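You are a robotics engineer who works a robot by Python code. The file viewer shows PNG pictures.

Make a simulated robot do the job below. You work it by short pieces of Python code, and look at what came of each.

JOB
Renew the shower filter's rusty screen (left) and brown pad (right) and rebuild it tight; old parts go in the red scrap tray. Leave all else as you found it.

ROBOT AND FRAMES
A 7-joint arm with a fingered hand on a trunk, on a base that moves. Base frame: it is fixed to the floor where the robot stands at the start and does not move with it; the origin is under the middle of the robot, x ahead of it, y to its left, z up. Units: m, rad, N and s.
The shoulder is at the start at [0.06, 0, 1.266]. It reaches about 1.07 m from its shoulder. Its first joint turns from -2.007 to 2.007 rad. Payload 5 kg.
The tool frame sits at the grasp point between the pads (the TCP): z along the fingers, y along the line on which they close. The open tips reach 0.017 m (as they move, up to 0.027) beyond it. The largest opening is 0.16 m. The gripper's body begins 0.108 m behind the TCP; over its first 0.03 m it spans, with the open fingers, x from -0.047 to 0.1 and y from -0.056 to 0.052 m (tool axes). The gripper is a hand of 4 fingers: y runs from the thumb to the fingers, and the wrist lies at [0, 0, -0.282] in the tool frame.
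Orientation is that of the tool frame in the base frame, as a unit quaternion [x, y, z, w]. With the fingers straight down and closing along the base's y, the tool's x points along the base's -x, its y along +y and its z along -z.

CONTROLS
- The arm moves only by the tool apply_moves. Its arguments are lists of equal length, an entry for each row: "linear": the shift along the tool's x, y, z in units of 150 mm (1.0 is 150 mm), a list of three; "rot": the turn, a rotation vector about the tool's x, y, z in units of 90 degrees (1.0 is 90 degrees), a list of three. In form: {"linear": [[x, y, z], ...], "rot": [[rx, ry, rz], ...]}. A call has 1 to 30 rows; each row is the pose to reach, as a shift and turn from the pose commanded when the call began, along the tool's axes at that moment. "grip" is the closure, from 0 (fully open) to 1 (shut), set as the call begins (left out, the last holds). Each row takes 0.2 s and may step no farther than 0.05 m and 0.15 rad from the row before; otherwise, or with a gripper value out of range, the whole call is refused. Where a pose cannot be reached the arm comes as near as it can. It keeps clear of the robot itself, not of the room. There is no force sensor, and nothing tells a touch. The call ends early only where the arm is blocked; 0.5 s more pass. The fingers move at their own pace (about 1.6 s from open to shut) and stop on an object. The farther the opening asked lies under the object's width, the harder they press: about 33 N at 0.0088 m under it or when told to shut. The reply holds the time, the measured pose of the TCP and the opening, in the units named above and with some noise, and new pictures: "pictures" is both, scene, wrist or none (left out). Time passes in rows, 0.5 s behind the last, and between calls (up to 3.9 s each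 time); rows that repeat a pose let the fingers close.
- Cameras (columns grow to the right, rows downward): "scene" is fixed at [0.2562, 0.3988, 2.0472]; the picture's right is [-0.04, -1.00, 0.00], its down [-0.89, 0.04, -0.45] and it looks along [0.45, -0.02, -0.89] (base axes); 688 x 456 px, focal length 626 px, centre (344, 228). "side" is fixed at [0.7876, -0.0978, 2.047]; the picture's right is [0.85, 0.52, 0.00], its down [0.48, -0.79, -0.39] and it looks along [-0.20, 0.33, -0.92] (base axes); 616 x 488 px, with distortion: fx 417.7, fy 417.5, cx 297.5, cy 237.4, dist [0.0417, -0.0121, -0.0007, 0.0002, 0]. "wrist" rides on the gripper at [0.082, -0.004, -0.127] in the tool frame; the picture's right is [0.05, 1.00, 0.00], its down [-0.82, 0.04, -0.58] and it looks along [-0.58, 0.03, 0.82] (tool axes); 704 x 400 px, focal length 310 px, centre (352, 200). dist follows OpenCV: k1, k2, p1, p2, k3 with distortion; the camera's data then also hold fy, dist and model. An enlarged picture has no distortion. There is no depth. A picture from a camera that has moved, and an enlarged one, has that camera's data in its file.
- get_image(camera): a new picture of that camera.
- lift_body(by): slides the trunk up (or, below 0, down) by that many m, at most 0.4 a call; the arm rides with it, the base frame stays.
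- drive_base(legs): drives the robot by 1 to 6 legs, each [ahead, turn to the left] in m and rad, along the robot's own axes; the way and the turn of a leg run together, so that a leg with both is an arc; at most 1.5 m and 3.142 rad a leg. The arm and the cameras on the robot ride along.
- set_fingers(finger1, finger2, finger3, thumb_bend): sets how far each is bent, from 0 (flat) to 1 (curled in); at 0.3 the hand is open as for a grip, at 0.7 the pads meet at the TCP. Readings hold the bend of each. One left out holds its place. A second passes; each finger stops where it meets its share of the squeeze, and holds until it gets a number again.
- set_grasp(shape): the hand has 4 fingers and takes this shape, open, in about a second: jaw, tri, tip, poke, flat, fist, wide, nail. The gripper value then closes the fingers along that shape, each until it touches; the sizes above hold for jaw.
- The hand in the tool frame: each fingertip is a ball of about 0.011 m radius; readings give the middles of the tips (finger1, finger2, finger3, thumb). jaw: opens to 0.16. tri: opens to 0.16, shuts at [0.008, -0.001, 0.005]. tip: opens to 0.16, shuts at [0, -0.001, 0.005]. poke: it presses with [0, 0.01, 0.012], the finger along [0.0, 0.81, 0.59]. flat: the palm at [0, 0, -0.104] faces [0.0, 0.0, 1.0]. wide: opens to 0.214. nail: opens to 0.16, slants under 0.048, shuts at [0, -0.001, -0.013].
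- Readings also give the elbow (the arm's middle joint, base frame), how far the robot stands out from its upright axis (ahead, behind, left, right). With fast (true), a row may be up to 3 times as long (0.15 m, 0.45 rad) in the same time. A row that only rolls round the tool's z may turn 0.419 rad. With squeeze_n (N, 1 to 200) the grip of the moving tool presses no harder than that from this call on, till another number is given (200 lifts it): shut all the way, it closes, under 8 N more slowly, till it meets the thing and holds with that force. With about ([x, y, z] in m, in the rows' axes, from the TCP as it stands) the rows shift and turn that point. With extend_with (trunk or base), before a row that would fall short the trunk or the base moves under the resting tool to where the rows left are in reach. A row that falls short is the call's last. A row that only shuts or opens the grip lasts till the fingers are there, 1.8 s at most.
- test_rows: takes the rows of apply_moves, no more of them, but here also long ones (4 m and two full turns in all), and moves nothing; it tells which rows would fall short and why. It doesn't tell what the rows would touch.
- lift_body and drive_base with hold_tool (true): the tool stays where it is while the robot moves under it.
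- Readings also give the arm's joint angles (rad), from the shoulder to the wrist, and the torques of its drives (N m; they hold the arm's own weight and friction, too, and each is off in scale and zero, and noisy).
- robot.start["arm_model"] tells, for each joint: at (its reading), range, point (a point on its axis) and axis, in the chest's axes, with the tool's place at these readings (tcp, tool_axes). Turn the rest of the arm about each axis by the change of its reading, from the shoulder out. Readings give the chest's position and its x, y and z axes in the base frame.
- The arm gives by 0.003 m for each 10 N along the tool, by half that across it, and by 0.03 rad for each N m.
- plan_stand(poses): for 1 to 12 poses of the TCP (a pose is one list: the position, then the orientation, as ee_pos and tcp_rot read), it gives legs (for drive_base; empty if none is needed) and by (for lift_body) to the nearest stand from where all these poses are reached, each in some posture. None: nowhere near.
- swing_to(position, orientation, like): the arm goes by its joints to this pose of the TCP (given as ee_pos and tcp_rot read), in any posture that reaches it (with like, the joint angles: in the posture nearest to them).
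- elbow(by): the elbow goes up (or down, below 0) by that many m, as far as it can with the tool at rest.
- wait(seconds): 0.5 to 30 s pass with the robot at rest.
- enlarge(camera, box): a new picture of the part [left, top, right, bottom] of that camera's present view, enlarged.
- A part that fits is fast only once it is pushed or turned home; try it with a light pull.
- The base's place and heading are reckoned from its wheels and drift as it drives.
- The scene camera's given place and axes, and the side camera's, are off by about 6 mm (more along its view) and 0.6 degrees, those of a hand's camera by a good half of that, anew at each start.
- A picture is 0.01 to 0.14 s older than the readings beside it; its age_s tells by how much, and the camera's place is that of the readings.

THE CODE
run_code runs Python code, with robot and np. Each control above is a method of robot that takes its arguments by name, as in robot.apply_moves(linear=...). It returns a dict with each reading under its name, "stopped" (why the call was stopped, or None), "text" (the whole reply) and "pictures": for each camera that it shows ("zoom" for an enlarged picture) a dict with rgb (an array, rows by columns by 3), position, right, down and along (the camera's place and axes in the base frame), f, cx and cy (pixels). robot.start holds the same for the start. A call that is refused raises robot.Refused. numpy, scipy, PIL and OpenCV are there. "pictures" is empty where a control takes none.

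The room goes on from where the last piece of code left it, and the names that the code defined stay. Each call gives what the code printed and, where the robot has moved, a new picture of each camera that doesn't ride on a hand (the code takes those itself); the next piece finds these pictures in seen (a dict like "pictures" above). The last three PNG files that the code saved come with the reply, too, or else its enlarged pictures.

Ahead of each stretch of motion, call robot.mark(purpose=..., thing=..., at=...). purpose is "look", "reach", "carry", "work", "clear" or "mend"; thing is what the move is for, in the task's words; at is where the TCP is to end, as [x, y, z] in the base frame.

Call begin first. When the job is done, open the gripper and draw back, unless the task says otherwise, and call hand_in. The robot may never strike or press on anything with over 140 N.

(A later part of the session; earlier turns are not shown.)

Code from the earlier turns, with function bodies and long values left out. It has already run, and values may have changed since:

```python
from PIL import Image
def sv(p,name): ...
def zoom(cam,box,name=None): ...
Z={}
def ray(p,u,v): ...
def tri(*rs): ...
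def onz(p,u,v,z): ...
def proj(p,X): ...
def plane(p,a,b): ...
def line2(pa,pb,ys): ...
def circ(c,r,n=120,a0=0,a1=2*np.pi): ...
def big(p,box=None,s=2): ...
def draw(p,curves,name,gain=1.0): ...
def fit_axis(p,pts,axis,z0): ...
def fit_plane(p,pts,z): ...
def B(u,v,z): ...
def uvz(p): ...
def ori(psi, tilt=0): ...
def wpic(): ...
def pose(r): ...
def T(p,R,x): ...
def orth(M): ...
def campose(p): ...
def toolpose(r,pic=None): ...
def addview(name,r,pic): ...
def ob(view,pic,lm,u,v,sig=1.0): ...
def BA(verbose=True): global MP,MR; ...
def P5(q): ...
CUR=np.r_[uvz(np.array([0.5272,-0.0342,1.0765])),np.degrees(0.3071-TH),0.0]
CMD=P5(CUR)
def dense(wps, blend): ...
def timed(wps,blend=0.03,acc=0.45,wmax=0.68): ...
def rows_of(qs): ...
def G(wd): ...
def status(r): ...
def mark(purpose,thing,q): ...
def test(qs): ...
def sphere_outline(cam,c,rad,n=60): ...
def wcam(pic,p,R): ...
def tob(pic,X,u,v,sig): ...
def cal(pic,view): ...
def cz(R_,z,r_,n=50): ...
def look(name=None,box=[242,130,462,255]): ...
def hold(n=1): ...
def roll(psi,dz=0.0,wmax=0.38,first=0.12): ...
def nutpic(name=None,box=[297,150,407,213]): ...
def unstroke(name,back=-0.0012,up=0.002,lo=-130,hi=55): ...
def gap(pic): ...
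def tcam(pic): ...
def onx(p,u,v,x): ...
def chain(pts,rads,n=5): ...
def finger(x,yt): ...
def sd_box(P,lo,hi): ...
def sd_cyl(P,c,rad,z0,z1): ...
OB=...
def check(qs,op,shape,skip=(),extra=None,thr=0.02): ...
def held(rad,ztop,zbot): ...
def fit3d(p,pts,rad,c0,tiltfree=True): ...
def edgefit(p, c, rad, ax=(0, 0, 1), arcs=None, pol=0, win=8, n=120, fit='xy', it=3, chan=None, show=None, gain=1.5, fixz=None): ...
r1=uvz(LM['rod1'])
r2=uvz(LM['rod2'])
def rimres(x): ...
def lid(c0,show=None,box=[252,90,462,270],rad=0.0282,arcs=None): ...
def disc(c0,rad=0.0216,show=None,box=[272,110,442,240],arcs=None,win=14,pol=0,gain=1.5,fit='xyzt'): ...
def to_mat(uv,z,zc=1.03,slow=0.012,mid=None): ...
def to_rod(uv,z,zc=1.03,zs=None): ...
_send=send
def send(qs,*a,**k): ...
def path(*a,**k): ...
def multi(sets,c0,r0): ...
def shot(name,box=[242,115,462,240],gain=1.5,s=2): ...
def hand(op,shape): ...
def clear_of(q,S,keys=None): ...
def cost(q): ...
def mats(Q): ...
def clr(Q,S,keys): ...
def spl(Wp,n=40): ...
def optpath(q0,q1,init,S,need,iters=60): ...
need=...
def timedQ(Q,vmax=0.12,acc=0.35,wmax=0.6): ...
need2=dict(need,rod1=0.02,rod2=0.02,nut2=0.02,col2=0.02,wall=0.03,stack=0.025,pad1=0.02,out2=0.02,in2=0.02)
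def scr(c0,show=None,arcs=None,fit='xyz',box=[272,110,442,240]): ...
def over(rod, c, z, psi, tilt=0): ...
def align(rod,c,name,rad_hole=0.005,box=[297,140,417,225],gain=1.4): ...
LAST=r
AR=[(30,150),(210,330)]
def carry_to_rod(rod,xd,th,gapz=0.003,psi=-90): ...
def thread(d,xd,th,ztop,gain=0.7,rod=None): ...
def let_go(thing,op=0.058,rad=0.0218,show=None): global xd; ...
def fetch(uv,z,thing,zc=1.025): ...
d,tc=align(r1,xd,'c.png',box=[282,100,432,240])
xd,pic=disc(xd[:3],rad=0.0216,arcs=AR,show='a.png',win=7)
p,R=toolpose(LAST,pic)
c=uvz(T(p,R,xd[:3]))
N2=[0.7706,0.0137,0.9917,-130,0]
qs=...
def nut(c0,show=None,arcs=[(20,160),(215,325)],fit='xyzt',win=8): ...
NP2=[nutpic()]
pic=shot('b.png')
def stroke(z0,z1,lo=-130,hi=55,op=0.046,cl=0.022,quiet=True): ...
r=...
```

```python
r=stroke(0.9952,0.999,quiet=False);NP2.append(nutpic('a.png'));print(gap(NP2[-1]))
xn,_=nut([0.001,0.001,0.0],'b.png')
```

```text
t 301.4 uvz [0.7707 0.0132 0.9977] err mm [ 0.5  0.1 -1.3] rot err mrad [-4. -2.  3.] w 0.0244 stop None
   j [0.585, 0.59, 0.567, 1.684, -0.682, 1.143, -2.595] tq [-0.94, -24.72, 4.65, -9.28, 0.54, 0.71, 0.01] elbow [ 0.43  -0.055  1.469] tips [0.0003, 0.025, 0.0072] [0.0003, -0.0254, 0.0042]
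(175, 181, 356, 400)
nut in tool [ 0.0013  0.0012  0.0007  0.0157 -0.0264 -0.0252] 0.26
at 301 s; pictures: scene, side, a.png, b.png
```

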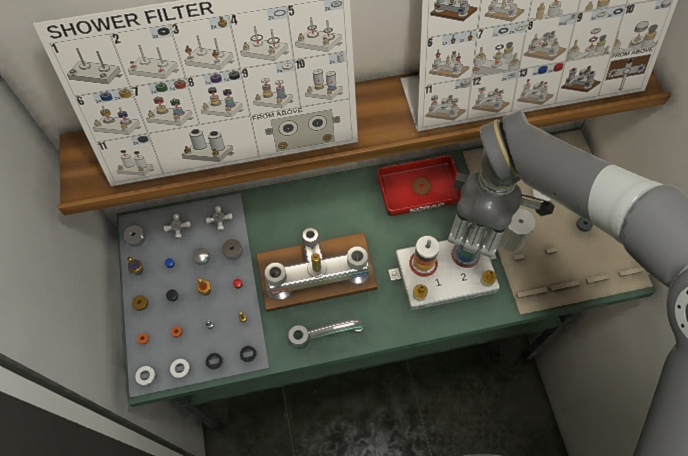

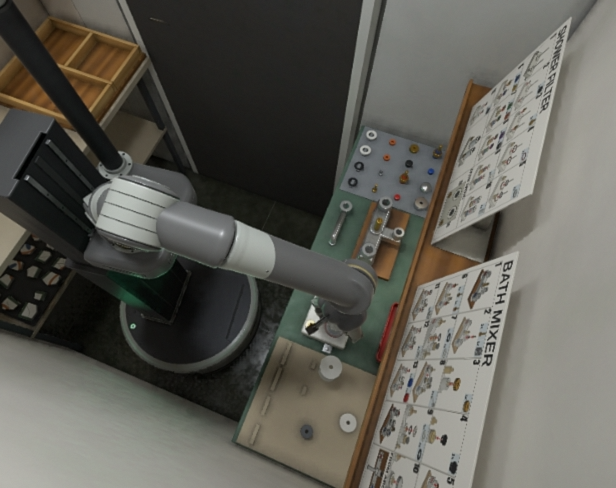

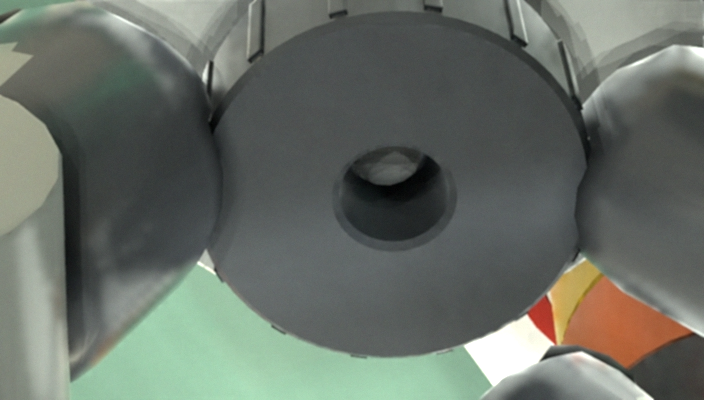

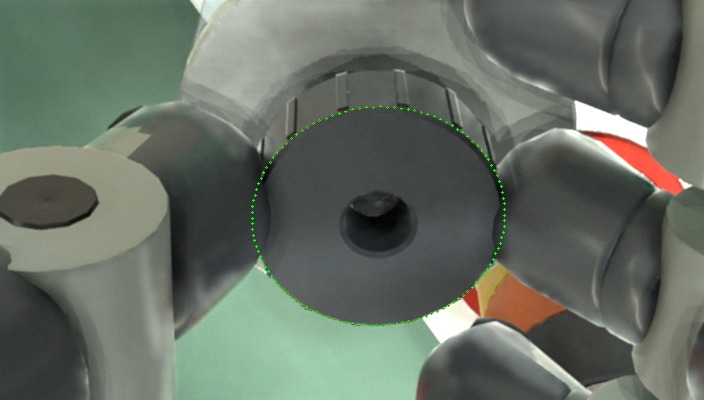

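```python
OB.pop('nut2')
NUT2=[0.794,-0.197,0.8735,-90,0]
qs=path(([CUR[0],CUR[1],1.035,55,0],0.08,0.015),([0.775,-0.13,1.03,-45,0],0.2,0.05),([*NUT2[:2],0.94,-90,0],0.2,0.03),([*NUT2[:2],0.885,-90,0],0.1,0.001),(NUT2,0.04))
check(qs,0.028,'jaw',skip=('rod2',),extra=held(0.016,0,0.017));print(len(qs))
mark('carry','nut of the right filter column',NUT2)
r=send(qs)
xn,_=nut(xn[:3],'a.png')
```

```text
clear mm {'mat': (4.5, [0.016, 0.0, 0.017]), 'col2': (12.0, [0.016, 0.0, 0.017]), 'rs2': (10.6, [0.0, -0.026, 0.004]), 'slv1': (16.1, [0.03, 0.025, 0.006]), 'nut1': (13.9, [-0.03, 0.025, 0.006])}
25
t 306.7 uvz [ 0.7938 -0.1972  0.8722] err mm [-0.2 -0.2 -1.3] rot err mrad [3. 3. 3.] w 0.0234 stop None
   j [0.518, 0.848, 0.028, 1.464, -0.284, 0.97, -0.609] tq [0.61, -30.56, -0.49, -9.55, 0.07, 0.08, -0.02] elbow [ 0.498 -0.089  1.39 ] tips [-0.0004, 0.0258, 0.0076] [0.0003, -0.0254, 0.0042]
nut in tool [ 0.0015  0.0017  0.0004  0.0157  0.0173 -0.009 ] 0.48
at 307 s; pictures: scene, side, a.png
```

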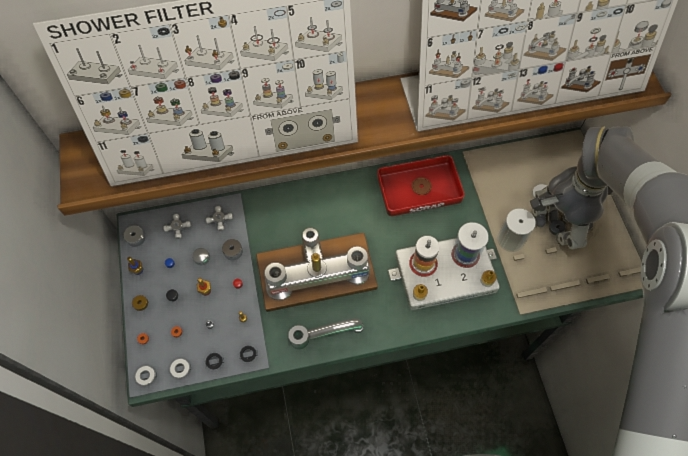

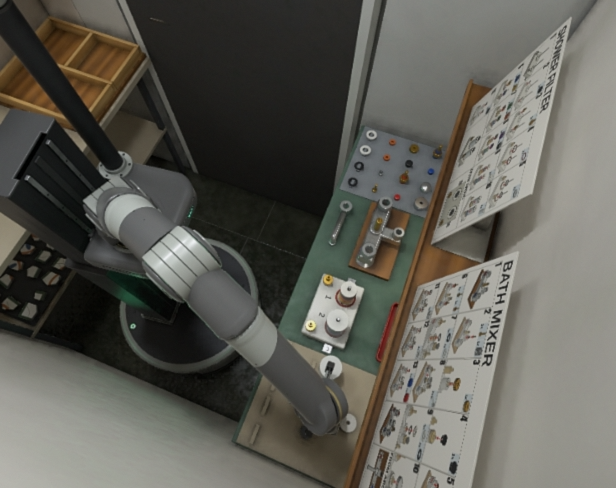

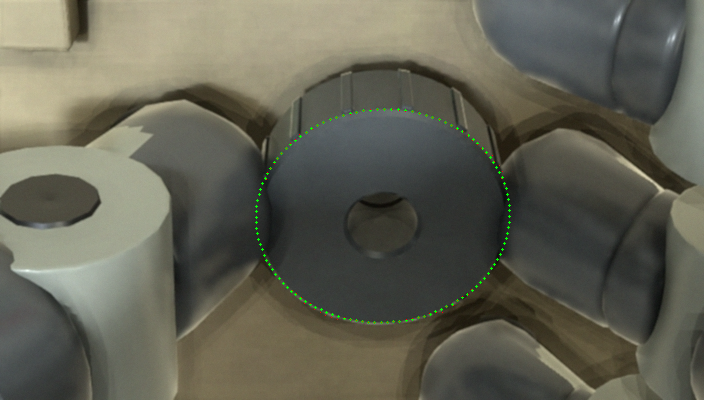

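```python
Z['s_slv2']=zoom('scene',[440,212,510,282])
Ss=cal(Z['s_slv2'],'scene');xa,e=edgefit(Ss,B(r2[0],r2[1],0.9712),0.0284,fit='xy',win=10,arcs=[(330,210)]);print('sleeve 2',uvz(xa[:3]))
mark('clear','nut of the right filter column',[0.794,-0.197,0.93])
r=send(hold(1),grip=G(0.048),quiet=True)
xn,pic=nut([0.001,0.0017,0.002],'a.png',arcs=None);p,R=toolpose(LAST,pic);NM2=uvz(T(p,R,xn[:3]));print('nut 2 at',NM2)
OB['nutm2']=('c',NM2,0.0165,0.85,0.87)
q0=[0.7695,0.0140,0.952,-90,0]
qs=to_rod(q0[:2],q0[2]);check(qs,0.074,'jaw')
mark('reach','sleeve of the right filter column',q0)
r=send(qs,grip=G(0.074))
xl,_=lid([0,0.001,-0.020],'b.png',box=[252,120,462,300])
r=send(hold(1),grip=G(0.048),sq=8);print(r['fingertips'])
xl,_=lid(xl[:3],'c.png',box=[252,120,462,300])
```

```text
sleeve 2 [0.7701 0.0146 0.9712]
nut in tool [ 0.0021  0.0011 -0.001   0.0157  0.0331 -0.0087] 0.72
nut 2 at [ 0.7947 -0.195   0.8736]
clear mm {'mat': (2.9, [0.0, 0.048, 0.008]), 'col2': (7.3, [0.0, 0.048, 0.008]), 'newpad': (8.1, [0.0, 0.051, 0.002]), 'rs2': (7.2, [0.0, -0.049, 0.004]), 'nutm2': (19.9, [0.0, 0.048, 0.008])}
t 311.8 uvz [0.7694 0.0142 0.9511] err mm [-0.1  0.2 -0.9] rot err mrad [3. 3. 1.] w 0.0731 stop None
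   j [0.225, 0.592, 0.086, 1.712, -0.323, 0.983, -0.243] tq [-0.47, -27.26, 0.21, -10.5, 0.01, -0.08, -0.04] elbow [0.451 0.01  1.466] tips [-0.0003, 0.0474, 0.0061] [0.0006, -0.0487, 0.0043]
lid in tool [ 0.0012  0.0007 -0.0206  0.0282 -0.0488  0.0073] 0.37
t 312.9 uvz [0.7692 0.0141 0.9511] err mm [-0.3  0.1 -0.9] rot err mrad [3. 3. 1.] w 0.0488 stop None
   j [0.225, 0.592, 0.086, 1.714, -0.323, 0.981, -0.243] tq [-0.32, -27.47, 0.33, -11.01, 0.1, -0.34, -0.07] elbow [0.452 0.01  1.466] tips [0.0, 0.0381, 0.0069] [0.0, -0.0363, 0.0041]
[[0.0298, 0.0322, 0.0059], [0.0, 0.0381, 0.0069], [-0.0298, 0.0323, 0.0053], [0.0, -0.0363, 0.0041]]
lid in tool [ 0.0008  0.0022 -0.0206  0.0282 -0.0472 -0.0008] 0.5
at 313 s; pictures: scene, side, a.png, b.png, c.png
```

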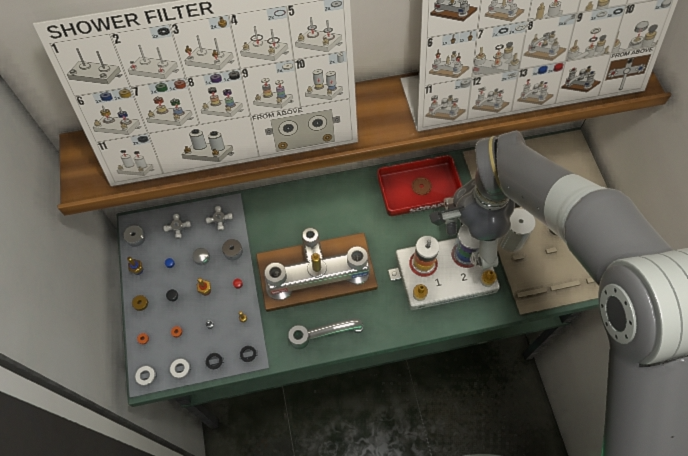

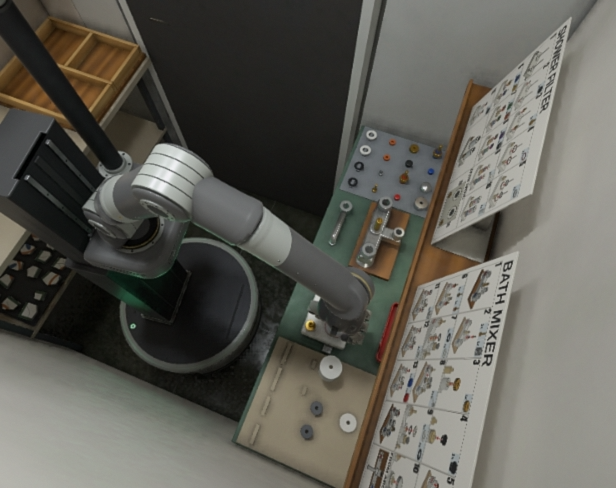

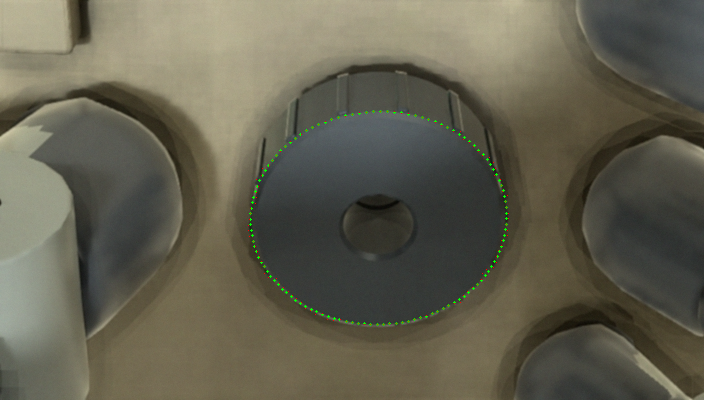

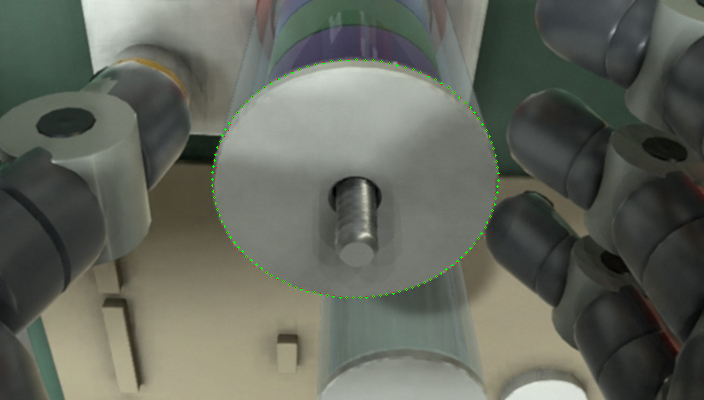

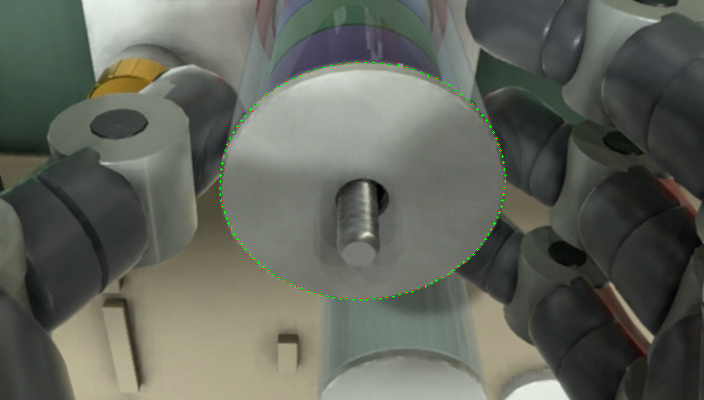

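```python
SLM2=[0.722,-0.225,0.922,-90,0]
mark('carry','sleeve of the right filter column',SLM2)
r=send(path(([0.7688,0.0138,0.956,-90,0],0.025,0.001),([0.7688,0.0138,1.002,-90,0],0.045)));print(r['fingertips'])
xl,_=lid(xl[:3],'a.png',box=[252,100,462,300])
s_=zoom('scene',[430,185,520,275]);Image.fromarray(np.clip(big(s_,(120,20,560,440),2)['rgb']*1.6,0,255).astype(np.uint8)).save('b.png')
```

```text
t 314.7 uvz [0.7675 0.0142 1.0011] err mm [-1.3  0.4 -0.9] rot err mrad [ 3. -0.  3.] w 0.0492 stop None
   j [0.227, 0.517, 0.086, 1.688, -0.347, 1.1, -0.29] tq [-0.65, -25.39, -0.08, -11.79, -0.08, 0.05, -0.06] elbow [0.426 0.013 1.484] tips [0.0002, 0.037, 0.0055] [0.0003, -0.0371, 0.0045]
[[0.03, 0.0336, 0.0067], [0.0002, 0.037, 0.0055], [-0.0298, 0.0323, 0.0053], [0.0003, -0.0371, 0.0045]]
lid in tool [ 0.0013  0.0019 -0.021   0.0282 -0.0437 -0.0028] 0.63
at 315 s; pictures: scene, side, a.png, b.png
```

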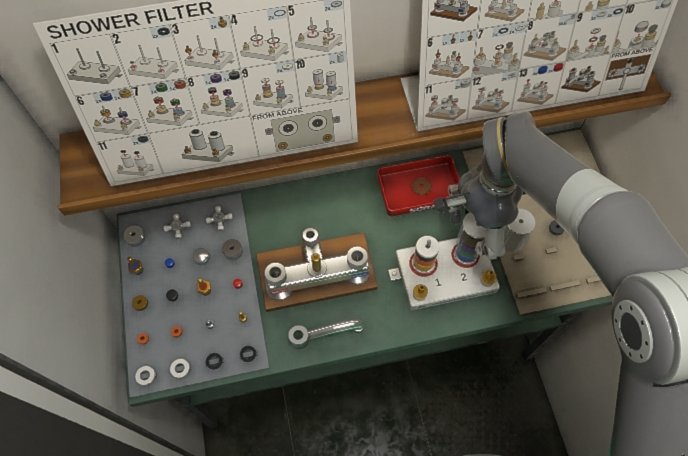

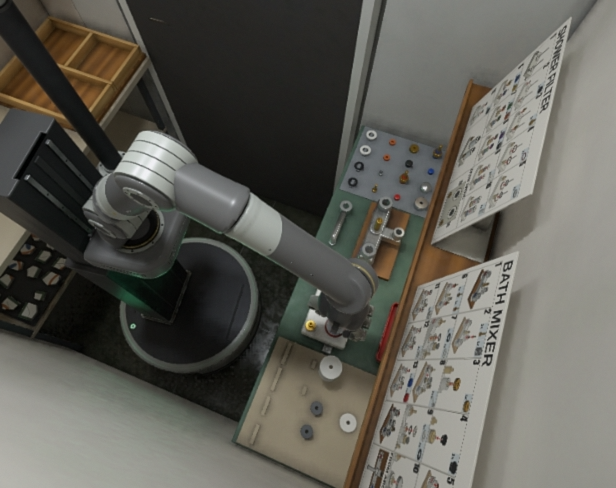

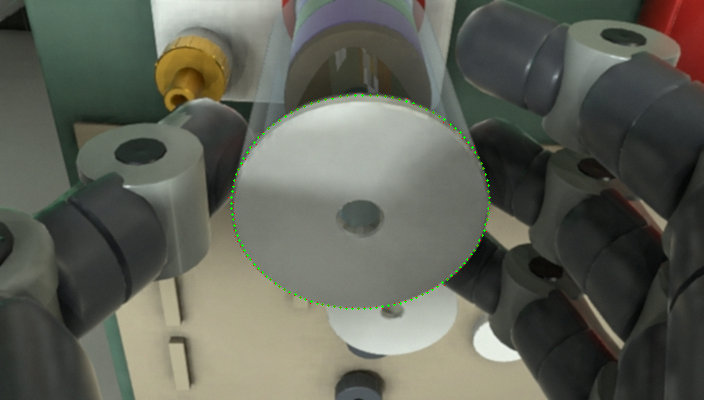

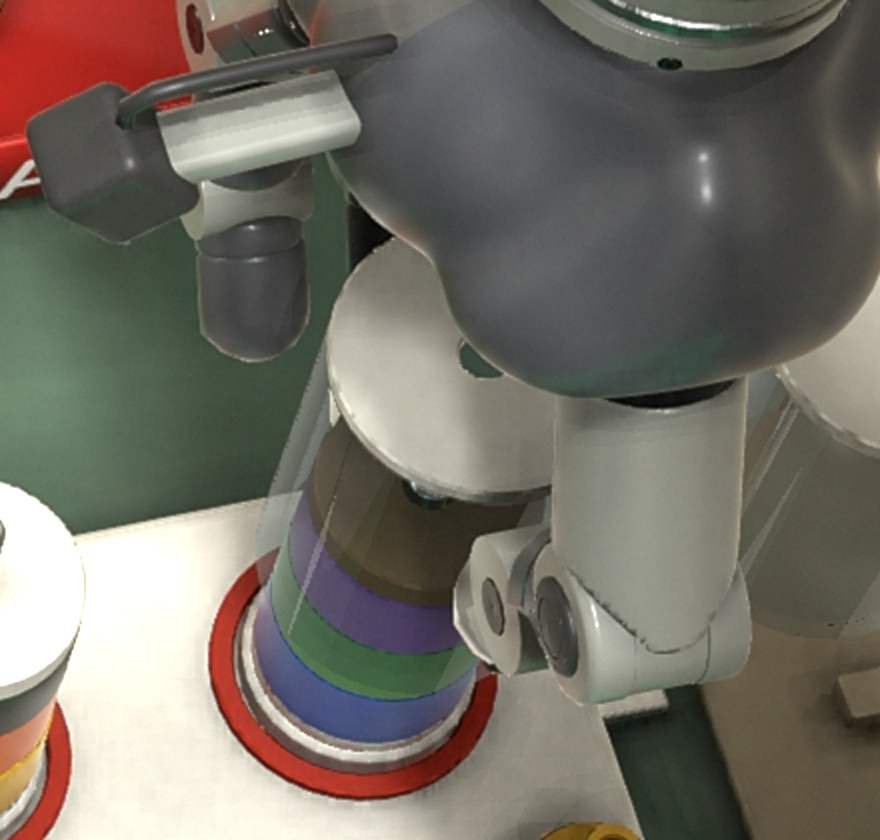

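```python
OB['col2']=('c',r2,0.0228,0.88,0.966)
SLM2=[0.720,-0.225,0.9218,-90,0]
qs=path(([CUR[0],CUR[1],1.078,-90,0],0.07,0.012),([0.725,-0.2,1.07,-90,0],0.16,0.05),([*SLM2[:2],0.98,-90,0],0.13,0.03),([*SLM2[:2],0.932,-90,0],0.09,0.001),(SLM2,0.03),acc=0.3)
check(qs,0.05,'jaw',extra=held(0.0285,-0.02,0.068));print(len(qs))
r=send(qs);print(r['fingertips'])
xl,_=lid(xl[:3],'a.png',box=[252,100,462,300])
Z['s_bp']=zoom('scene',[440,212,510,282],'b.png')
```

```text
clear mm {'mat': (1.8, [0.028, 0.0, 0.068]), 'col2': (3.8, [0.0, 0.028, 0.039]), 'rfront': (15.2, [-0.0, -0.028, 0.068])}
21
t 319.3 uvz [ 0.7192 -0.2237  0.9216] err mm [-0.8  1.3 -0.2] rot err mrad [3. 3. 1.] w 0.0492 stop None
   j [0.581, 0.651, -0.01, 1.693, -0.236, 0.932, -0.712] tq [-0.53, -28.67, -0.63, -10.18, 0.06, -0.15, -0.07] elbow [ 0.446 -0.087  1.451] tips [0.0002, 0.037, 0.0055] [0.0003, -0.0371, 0.0045]
[[0.03, 0.0336, 0.0067], [0.0002, 0.037, 0.0055], [-0.0298, 0.0323, 0.0053], [0.0003, -0.0371, 0.0045]]
lid in tool [ 0.0012  0.002  -0.0209  0.0282 -0.0468 -0.0119] 0.73
at 319 s; pictures: scene, side, a.png, b.png
```

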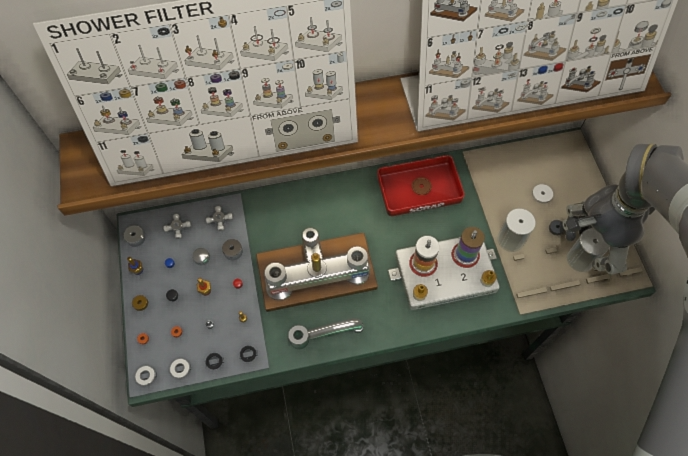

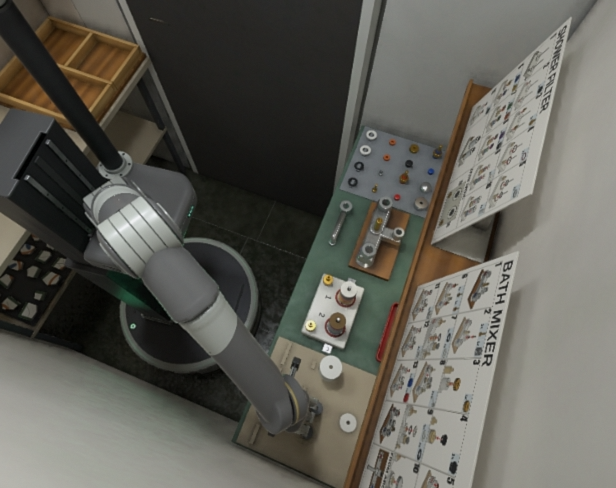

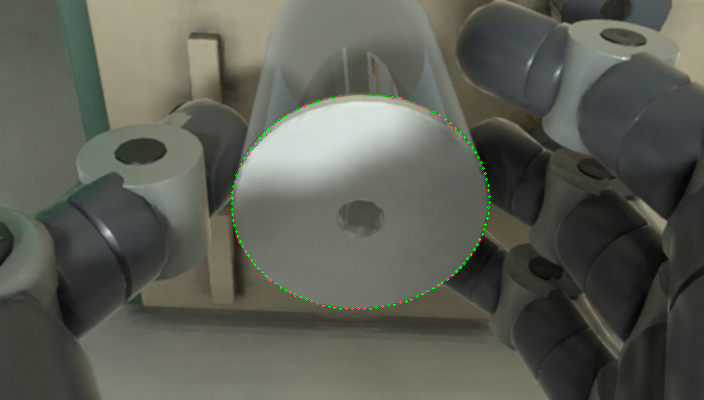

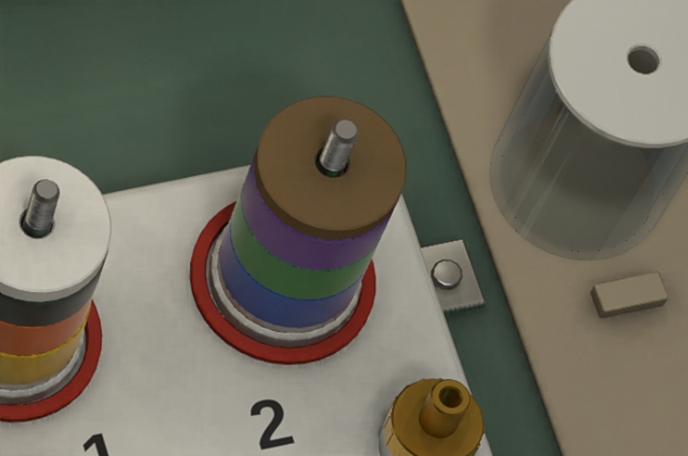

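```python
mark('clear','sleeve of the right filter column',[0.72,-0.225,0.99])
r=send(hold(1),grip=G(0.074),quiet=True)
xl,pic=lid(xl[:3],None,box=[252,100,462,300]);p,R=toolpose(LAST,pic);SLV2=uvz(T(p,R,xl[:3]));print('sleeve 2 at',SLV2)
OB['slv2']=('c',SLV2,0.0285,0.85,0.9415)
q0=[0.7697,0.0138,0.9692,-90,0]
qs=path(([CUR[0],CUR[1],0.985,-90,0],0.12,0.015),([0.73,-0.19,1.025,-90,0],0.2,0.03),([*q0[:2],1.025,-90,0],0.2,0.02),([*q0[:2],0.98,-90,0],0.1,0.001),(q0,0.05));check(qs,0.074,'jaw')
mark('reach','brown pad',q0)
r=send(qs)
xd,_=disc([0,0.001,0.0025],show='a.png',win=8,gain=1.8)
assert abs(xd[0])<0.0025 and abs(xd[2]-0.0025)<0.002
mark('carry','brown pad',[0.7697,0.0138,1.012])
r=send(hold(1),grip=G(0.035),sq=6,quiet=True);print(r['fingertips'])
xd,_=disc(xd[:3],arcs=AR,win=10,show='b.png',gain=1.8)
r=send(path(([0.7692,0.0138,0.972,-90,0],0.03,0.001),([0.7692,0.0138,1.015,-90,0],0.06)))
xd,_=disc(xd[:3],arcs=AR,win=7,show='c.png',gain=1.8)
```

```text
lid in tool [ 0.0012  0.001  -0.0196  0.0282 -0.0493  0.0024] 0.51
sleeve 2 at [ 0.7195 -0.223   0.9415]
clear mm {'col2': (13.2, [0.0, 0.048, 0.008]), 'slv2': (8.1, [0.0, -0.049, 0.004])}
t 323.7 uvz [0.7678 0.0149 0.9673] err mm [-1.9  1.1 -1.9] rot err mrad [3. 3. 1.] w 0.0731 stop None
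   j [0.213, 0.564, 0.07, 1.71, -0.319, 1.019, -0.265] tq [-0.39, -26.31, 0.37, -10.21, 0.12, -0.11, 0.02] elbow [0.44  0.014 1.472] tips [0.0, 0.0478, 0.0057] [-0.0001, -0.049, 0.004]
disc in tool [ 0.0004  0.0026  0.0002  0.0216  0.0027 -0.0002] 0.24
Traceback (most recent call last):
  File "code96", line 10, in <module>
    assert abs(xd[0])<0.0025 and abs(xd[2]-0.0025)<0.002
           ^^^^^^^^^^^^^^^^^^^^^^^^^^^^^^^^^^^^^^^^^^^^^
AssertionError
at 324 s; pictures: scene, side, a.png
```

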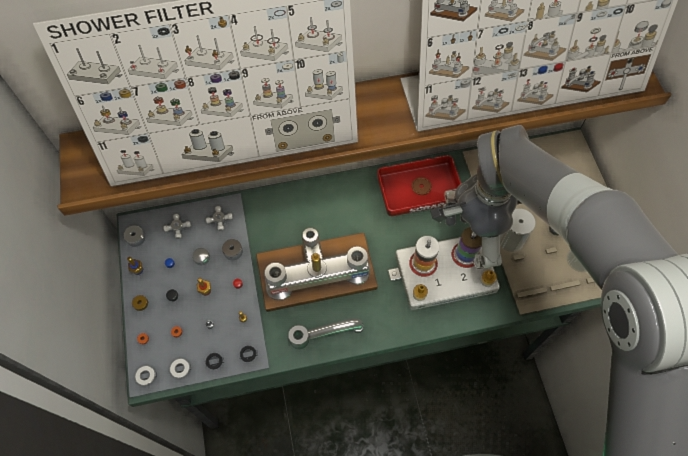

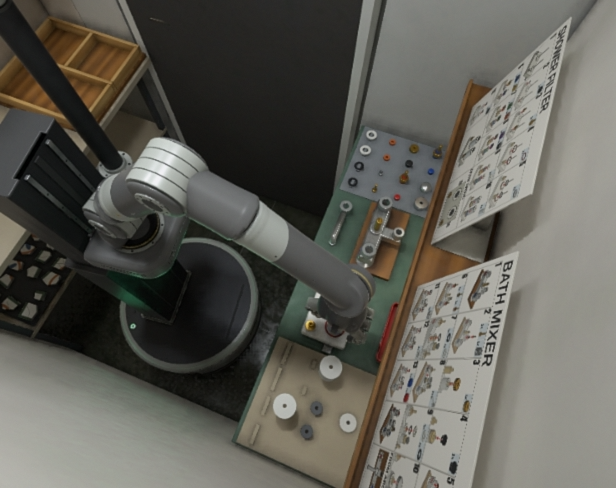

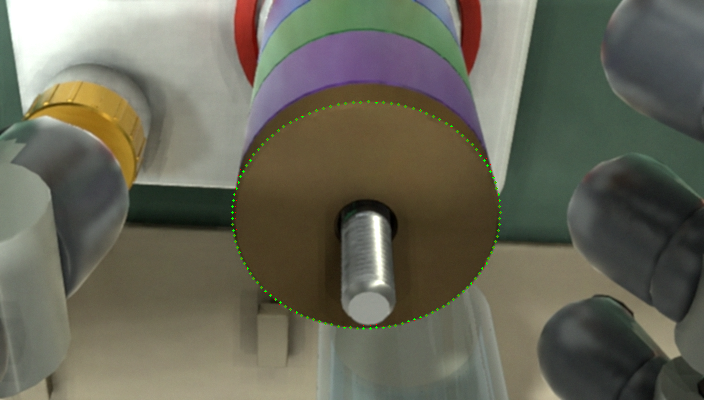

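```python
r=send([CUR+np.array([0.001,0,0.0018,0,0])],grip=G(0.056))
xd,_=disc([0.0003,0.0016,0.002],win=7,gain=1.8)
mark('carry','brown pad',[0.7697,0.0138,1.012])
r=send(hold(1),grip=G(0.035),sq=6,quiet=True);print(r['fingertips'])
xd,_=disc(xd[:3],arcs=AR,win=8,show='a.png',gain=1.8)
r=send(path(([0.7702,0.0138,0.974,-90,0],0.03,0.001),([0.7702,0.0138,1.015,-90,0],0.06)))
xd,_=disc(xd[:3],arcs=AR,win=7,show='b.png',gain=1.8)
zoom('scene',[430,190,520,280],'c.png');
```

```text
t 324.3 uvz [0.7703 0.0149 0.9699] err mm [-0.4  1.1 -1.1] rot err mrad [ 3. -0.  1.] w 0.062 stop None
   j [0.215, 0.564, 0.07, 1.702, -0.321, 1.026, -0.269] tq [-0.55, -26.31, -0.22, -10.61, 0.01, -0.07, -0.07] elbow [0.44  0.014 1.472] tips [-0.0002, 0.0416, 0.0068] [-0.0003, -0.0439, 0.0036]
disc in tool [ 0.0009  0.0003  0.0024  0.0216  0.0007 -0.0006] 0.24
[[0.0308, 0.0292, 0.0048], [-0.0003, 0.0322, 0.0062], [-0.0303, 0.0292, 0.0058], [-0.0001, -0.0315, 0.0031]]
disc in tool [ 0.0009  0.0016  0.0015  0.0216  0.0009 -0.0257] 0.21
t 326.8 uvz [0.7694 0.0132 1.0135] err mm [-0.8 -0.6 -1.5] rot err mrad [ 3. -0.  1.] w 0.0403 stop None
   j [0.215, 0.504, 0.068, 1.672, -0.347, 1.133, -0.309] tq [-0.52, -25.34, -0.22, -11.87, 0.03, 0.13, -0.1] elbow [0.423 0.014 1.486] tips [-0.0003, 0.0322, 0.0062] [-0.0001, -0.0315, 0.0031]
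disc in tool [-0.      0.0018  0.003   0.0216 -0.0142 -0.0165] 0.25
at 327 s; pictures: scene, side, a.png, b.png, c.png
```

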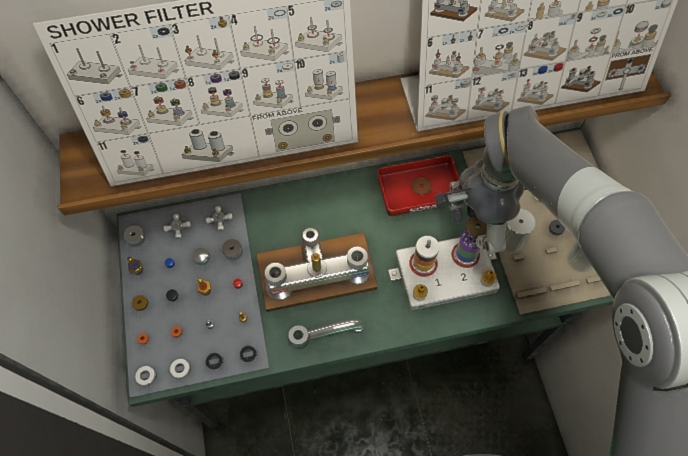

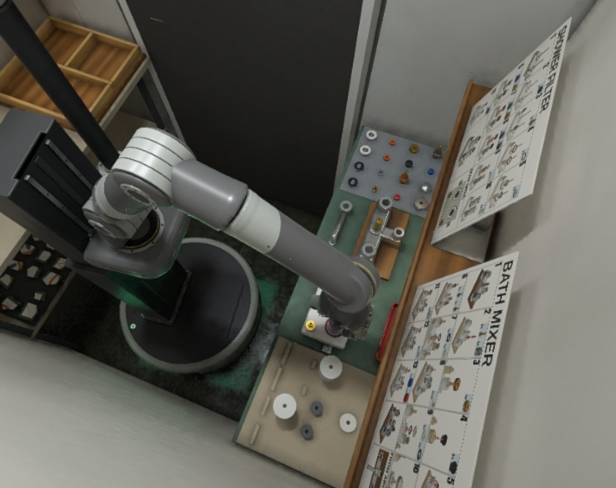

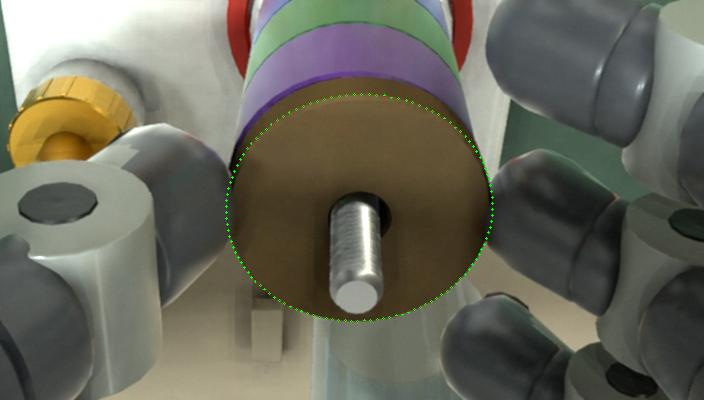

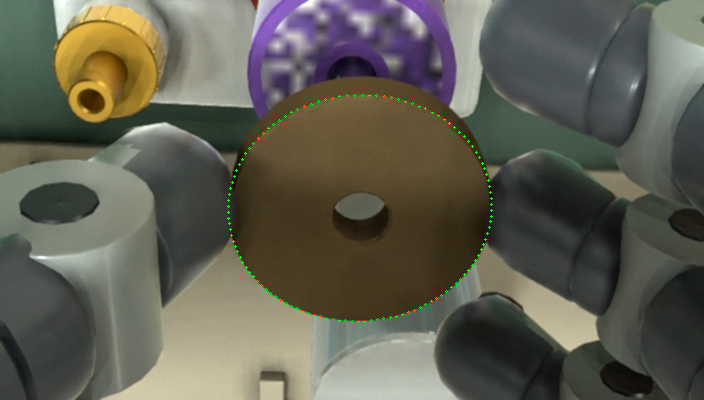

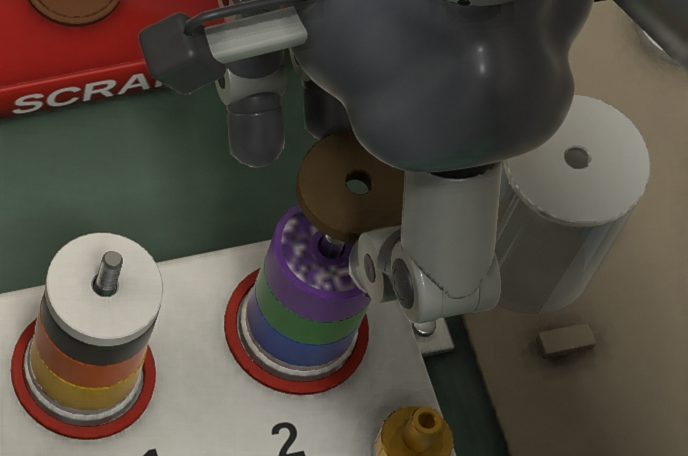

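```python
import inspect
print(OB)
print(CUR)
try: print(need, need2)
except Exception as e: print(e)
from PIL import Image
for c in ['scene','side','wrist']:
    r=robot.get_image(camera=c)
    Image.fromarray(r['pictures'][c]['rgb']).save(f'now_{c}.png')
```

```text
{'shelf': ('b', [0.881, -0.4, 1.135], [1.1, 0.9, 1.165]), 'board': ('b', [0.903, -0.4, 1.165], [1.1, 0.9, 1.5]), 'wall': ('b', [-1, -1, 0], [2, -0.354, 3]), 'mat': ('b', [0.627, -0.36, 0.8], [1.03, 0.8, 0.852]), 'base': ('b', [0.685, -0.033, 0.85], [0.812, 0.15, 0.881]), 'rod1': ('c', array([0.7703, 0.1036, 0.9878]), 0.004, 0.88, 0.9875), 'rod2': ('c', array([0.7707, 0.0137, 0.9875]), 0.004, 0.88, 0.9875), 'col1': ('c', array([0.7704, 0.1038, 0.9876]), 0.0228, 0.88, 0.966), 'col2': ('c', array([0.7707, 0.0137, 0.9873]), 0.0228, 0.88, 0.966), 'in': ('c', array([0.7065, 0.1286, 0.9223]), 0.012, 0.88, 0.905), 'out': ('c', array([ 0.7069, -0.0113,  0.9221]), 0.012, 0.88, 0.905), 'in2': ('c', array([0.7065, 0.1286, 0.9223]), 0.0045, 0.88, 0.9225), 'out2': ('c', array([ 0.7069, -0.0113,  0.9221]), 0.0045, 0.88, 0.9225), 'newpad': ('c', array([ 0.8835, -0.1991,  0.8606]), 0.022, 0.852, 0.861), 'rs1': ('b', [0.7465, -0.11, 0.85], [0.7555, -0.088, 0.859]), 'rs2': ('b', [0.7465, -0.181, 0.85], [0.756, -0.159, 0.859]), 'rfront': ('b', [0.667, -0.335, 0.85], [0.6763, -0.069, 0.859]), 'trayf': ('b', [0.898, -0.026, 0.85], [0.904, 0.146, 0.879]), 'trayb': ('b', [1.003, -0.026, 0.85], [1.009, 0.146, 0.879]), 'trayl': ('b', [0.898, 0.138, 0.85], [1.009, 0.146, 0.879]), 'trayr': ('b', [0.898, -0.026, 0.85], [1.009, -0.018, 0.879]), 'mixer': ('b', [0.72, 0.21, 0.85], [0.86, 0.44, 0.93]), 'slv1': ('c', array([ 0.7935, -0.0966,  0.9416]), 0.0285, 0.85, 0.941), 'nut1': ('c', [0.7921, -0.2585], 0.0165, 0.85, 0.869), 'back': ('b',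 [1.024, -1, 0], [2, 1, 3]), 'nutm2': ('c', array([ 0.7947, -0.195 ,  0.8736]), 0.0165, 0.85, 0.87), 'slv2': ('c', array([ 0.7195, -0.223 ,  0.9415]), 0.0285, 0.85, 0.9415)}
[  0.7702   0.0138   1.015  -90.       0.    ]
{'shelf': 0.022, 'board': 0.02, 'back': 0.015, 'rod1': 0.016, 'rod2': 0.016, 'nut2': 0.016, 'col2': 0.016, 'trayf': 0.014, 'trayb': 0.014, 'trayl': 0.014, 'trayr': 0.014, 'mat': 0.01, 'base': 0.01, 'slv1': 0.02, 'mixer': 0.02} {'shelf': 0.022, 'board': 0.02, 'back': 0.015, 'rod1': 0.02, 'rod2': 0.02, 'nut2': 0.02, 'col2': 0.02, 'trayf': 0.014, 'trayb': 0.014, 'trayl': 0.014, 'trayr': 0.014, 'mat': 0.01, 'base': 0.01, 'slv1': 0.02, 'mixer': 0.02, 'wall': 0.03, 'stack': 0.025, 'pad1': 0.02, 'out2': 0.02, 'in2': 0.02}
at 327 s; pictures: now_scene.png, now_side.png, now_wrist.png
```

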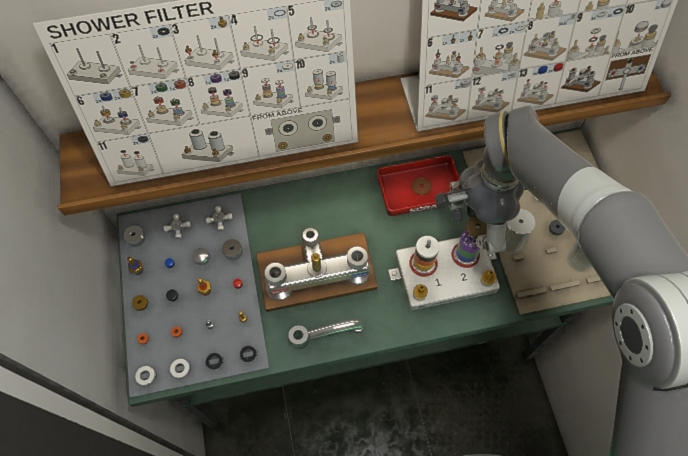

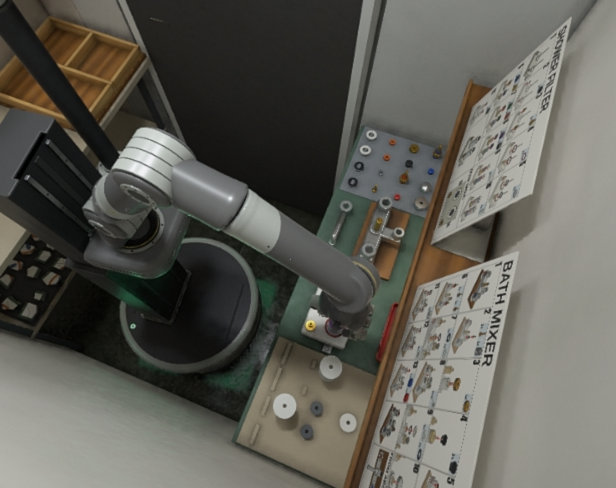

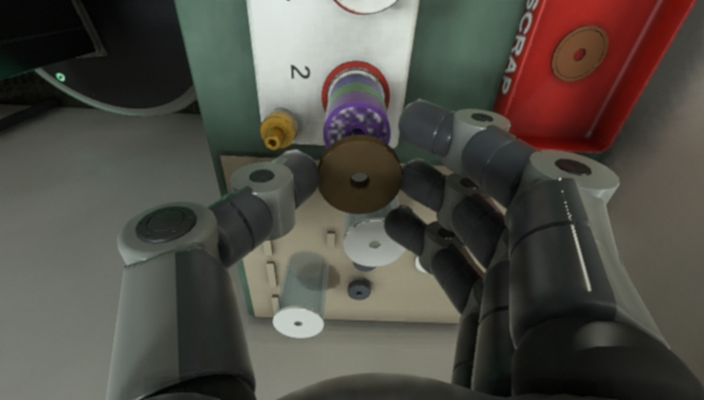

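```python
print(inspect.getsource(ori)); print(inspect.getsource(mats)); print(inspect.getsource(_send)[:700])
from scipy.optimize import differential_evolution
OB['col2']=('c',r2,0.0228,0.88,0.958)
S1=hand(0.043,'jaw');S2=hand(0.062,'jaw');Sp=held(0.0218,0.0025,0.011)
S=np.vstack([S1,S2,Sp])
nd={'shelf':0.02,'board':0.02,'back':0.012,'rod1':0.016,'rod2':0.016,'col1':0.016,'col2':0.016,'trayf':0.008,'trayb':0.008,'trayl':0.008,'trayr':0.008,'mat':0.008,'base':0.01,'slv1':0.02,'mixer':0.02}
def cost(q,vt):
    c=clear_of(q,S,nd);return sum(max(0,nd[k]-c[k]) for k in nd)*30+(q[2]-0.86)*1.0+abs(q[1]-vt)*0.15+abs(q[3]+90)*0.00002+q[4]*0.00005+abs(q[0]-0.953)*0.1
for vt in (0.105,0.01):
  for lo,hi in((-200,-130),(-130,-60)):
    s=differential_evolution(cost,[(0.925,0.96),(0.0,0.12),(0.865,0.92),(lo,hi),(20,50)],args=(vt,),seed=1,maxiter=60,popsize=12,tol=1e-4,polish=False)
    print(vt,np.round(s.x,4),round(s.fun,4),{k:round(v*1000) for k,v in clear_of(s.x,S).items() if v<0.025})
```

```text
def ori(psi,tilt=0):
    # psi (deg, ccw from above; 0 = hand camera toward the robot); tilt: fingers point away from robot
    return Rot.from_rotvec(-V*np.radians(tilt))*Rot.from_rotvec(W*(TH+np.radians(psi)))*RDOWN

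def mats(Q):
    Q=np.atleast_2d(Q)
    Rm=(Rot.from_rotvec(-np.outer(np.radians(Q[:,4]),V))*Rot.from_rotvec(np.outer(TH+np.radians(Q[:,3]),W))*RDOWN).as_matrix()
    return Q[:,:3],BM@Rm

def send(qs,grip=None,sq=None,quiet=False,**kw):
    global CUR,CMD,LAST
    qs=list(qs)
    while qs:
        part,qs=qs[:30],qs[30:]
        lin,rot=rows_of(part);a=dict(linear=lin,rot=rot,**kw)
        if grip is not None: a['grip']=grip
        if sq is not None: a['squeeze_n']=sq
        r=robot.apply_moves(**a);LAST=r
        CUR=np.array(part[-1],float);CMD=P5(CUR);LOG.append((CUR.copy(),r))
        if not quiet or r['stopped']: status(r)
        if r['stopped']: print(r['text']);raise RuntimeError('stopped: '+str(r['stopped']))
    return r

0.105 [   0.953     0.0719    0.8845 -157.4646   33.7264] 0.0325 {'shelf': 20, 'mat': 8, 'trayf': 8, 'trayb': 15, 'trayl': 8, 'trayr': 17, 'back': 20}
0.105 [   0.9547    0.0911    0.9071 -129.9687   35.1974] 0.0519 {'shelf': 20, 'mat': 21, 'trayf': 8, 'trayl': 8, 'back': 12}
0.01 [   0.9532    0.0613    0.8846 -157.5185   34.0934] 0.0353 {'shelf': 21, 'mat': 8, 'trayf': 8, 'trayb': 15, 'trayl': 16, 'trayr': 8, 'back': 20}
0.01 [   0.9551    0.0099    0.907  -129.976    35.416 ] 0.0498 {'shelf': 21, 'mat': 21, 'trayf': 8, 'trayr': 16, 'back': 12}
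at 327 s; pictures: none, as the robot has not moved
```

```python
TRAY2=np.array([0.953,0.073,0.8850,-160,34])
S=np.vstack([S1,hand(0.056,'jaw'),Sp])
print({k:round(v*1000) for k,v in clear_of(TRAY2,S).items() if v<0.03})
for d in (need,need2): d.pop('nut2',None)
nd2={'shelf':0.022,'board':0.02,'back':0.015,'rod1':0.018,'rod2':0.018,'col1':0.018,'col2':0.018,'trayf':0.013,'trayb':0.013,'trayl':0.013,'trayr':0.013,'mat':0.01,'base':0.01,'slv1':0.02,'mixer':0.02}
Sc=np.vstack([S1,Sp])
Q=optpath(CUR,TRAY2,[[0.81,0.02,1.035,-110,10],[0.88,0.045,1.0,-135,28],[0.935,0.068,0.93,-155,36]],Sc,nd2)
qs=timedQ(Q,vmax=0.13)
print(len(qs));print(np.round(qs,3))
check(qs,0.043,'jaw',extra=Sp);test(qs)
```

```text
{'shelf': 21, 'mat': 7, 'col1': 30, 'trayf': 11, 'trayb': 16, 'trayl': 9, 'trayr': 19, 'back': 22}
via [[0.811, 0.024, 1.019, -113.198, 13.087], [0.869, 0.019, 0.971, -121.291, 28.219], [0.925, 0.048, 0.929, -139.866, 34.015]] {'shelf': 21, 'back': 24, 'rod2': 18, 'col1': 18, 'col2': 21, 'trayf': 12, 'trayb': 16, 'trayl': 12, 'trayr': 22, 'mat': 7}
15
[[   0.772    0.015    1.016  -91.694    0.726]
 [   0.779    0.018    1.019  -96.576    2.86 ]
 [   0.788    0.021    1.022 -102.695    5.771]
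 [   0.798    0.023    1.023 -108.555    9.177]
 [   0.812    0.024    1.018 -113.645   13.622]
 [   0.831    0.021    1.004 -116.848   19.307]
 [   0.85     0.019    0.987 -118.776   24.284]
 [   0.869    0.02     0.97  -121.436   28.355]
 [   0.889    0.026    0.955 -126.178   31.285]
 [   0.908    0.036    0.942 -132.563   33.077]
 [   0.924    0.047    0.93  -139.283   33.966]
 [   0.936    0.056    0.917 -146.055   34.314]
 [   0.945    0.065    0.902 -152.836   34.275]
 [   0.951    0.071    0.889 -158.178   34.08 ]
 [   0.953    0.073    0.885 -160.      34.   ]]
clear mm {'mat': (7.5, [-0.03, 0.032, 0.006]), 'rod2': (17.4, [0.0, -0.034, 0.004]), 'col1': (18.2, [0.0, -0.067, -0.055]), 'trayf': (12.2, [0.0, -0.049, -0.028]), 'trayb': (16.0, [0.03, 0.032, 0.006]), 'trayl': (12.1, [0.0, -0.049, -0.028])}
every row is in reach
fingertips at the last pose, as now bent (base frame): [[0.962, 0.226, 0.901], [0.943, 0.208, 0.885], [0.92, 0.198, 0.869], [0.914, 0.263, 0.875]]
at 327 s; pictures: scene, side
```

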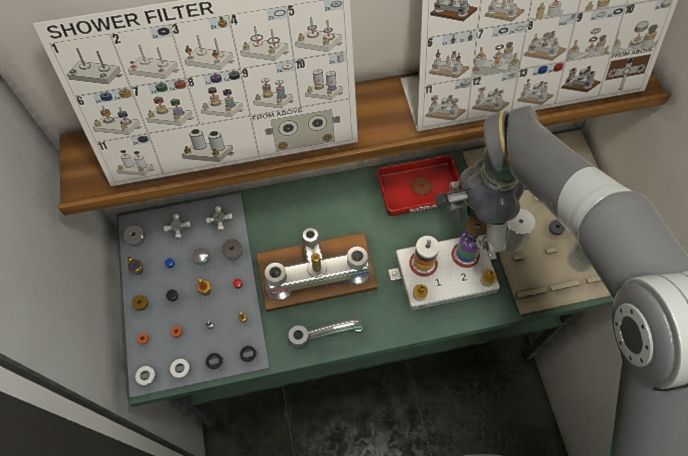

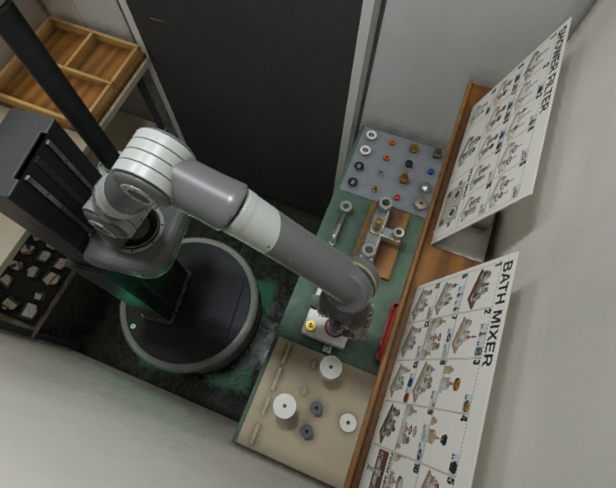

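```python
Q2=Q.copy();Q2[:,2]+=0.002*np.linspace(0,1,len(Q))**3
qs=timedQ(Q2,vmax=0.125,acc=0.3);TRAY2=Q2[-1]
mark('carry','brown pad',TRAY2);r=send(qs)
sv(wpic(),'w.png')
zoom('scene',[360,130,500,230],'s.png')
```

```text
t 330.3 uvz [0.9523 0.0735 0.8851] err mm [-0.7  0.5 -1.9] rot err mrad [-0.  0. -1.] w 0.0402 stop None
   j [-0.049, 0.838, -0.148, 1.62, 0.384, 0.122, 0.909] tq [-0.07, -31.25, -2.11, -9.95, 0.04, -1.1, -0.12] elbow [0.51  0.082 1.395] tips [-0.0003, 0.0322, 0.0062] [-0.0001, -0.0315, 0.0031]
at 330 s; pictures: scene, side, w.png, s.png
```

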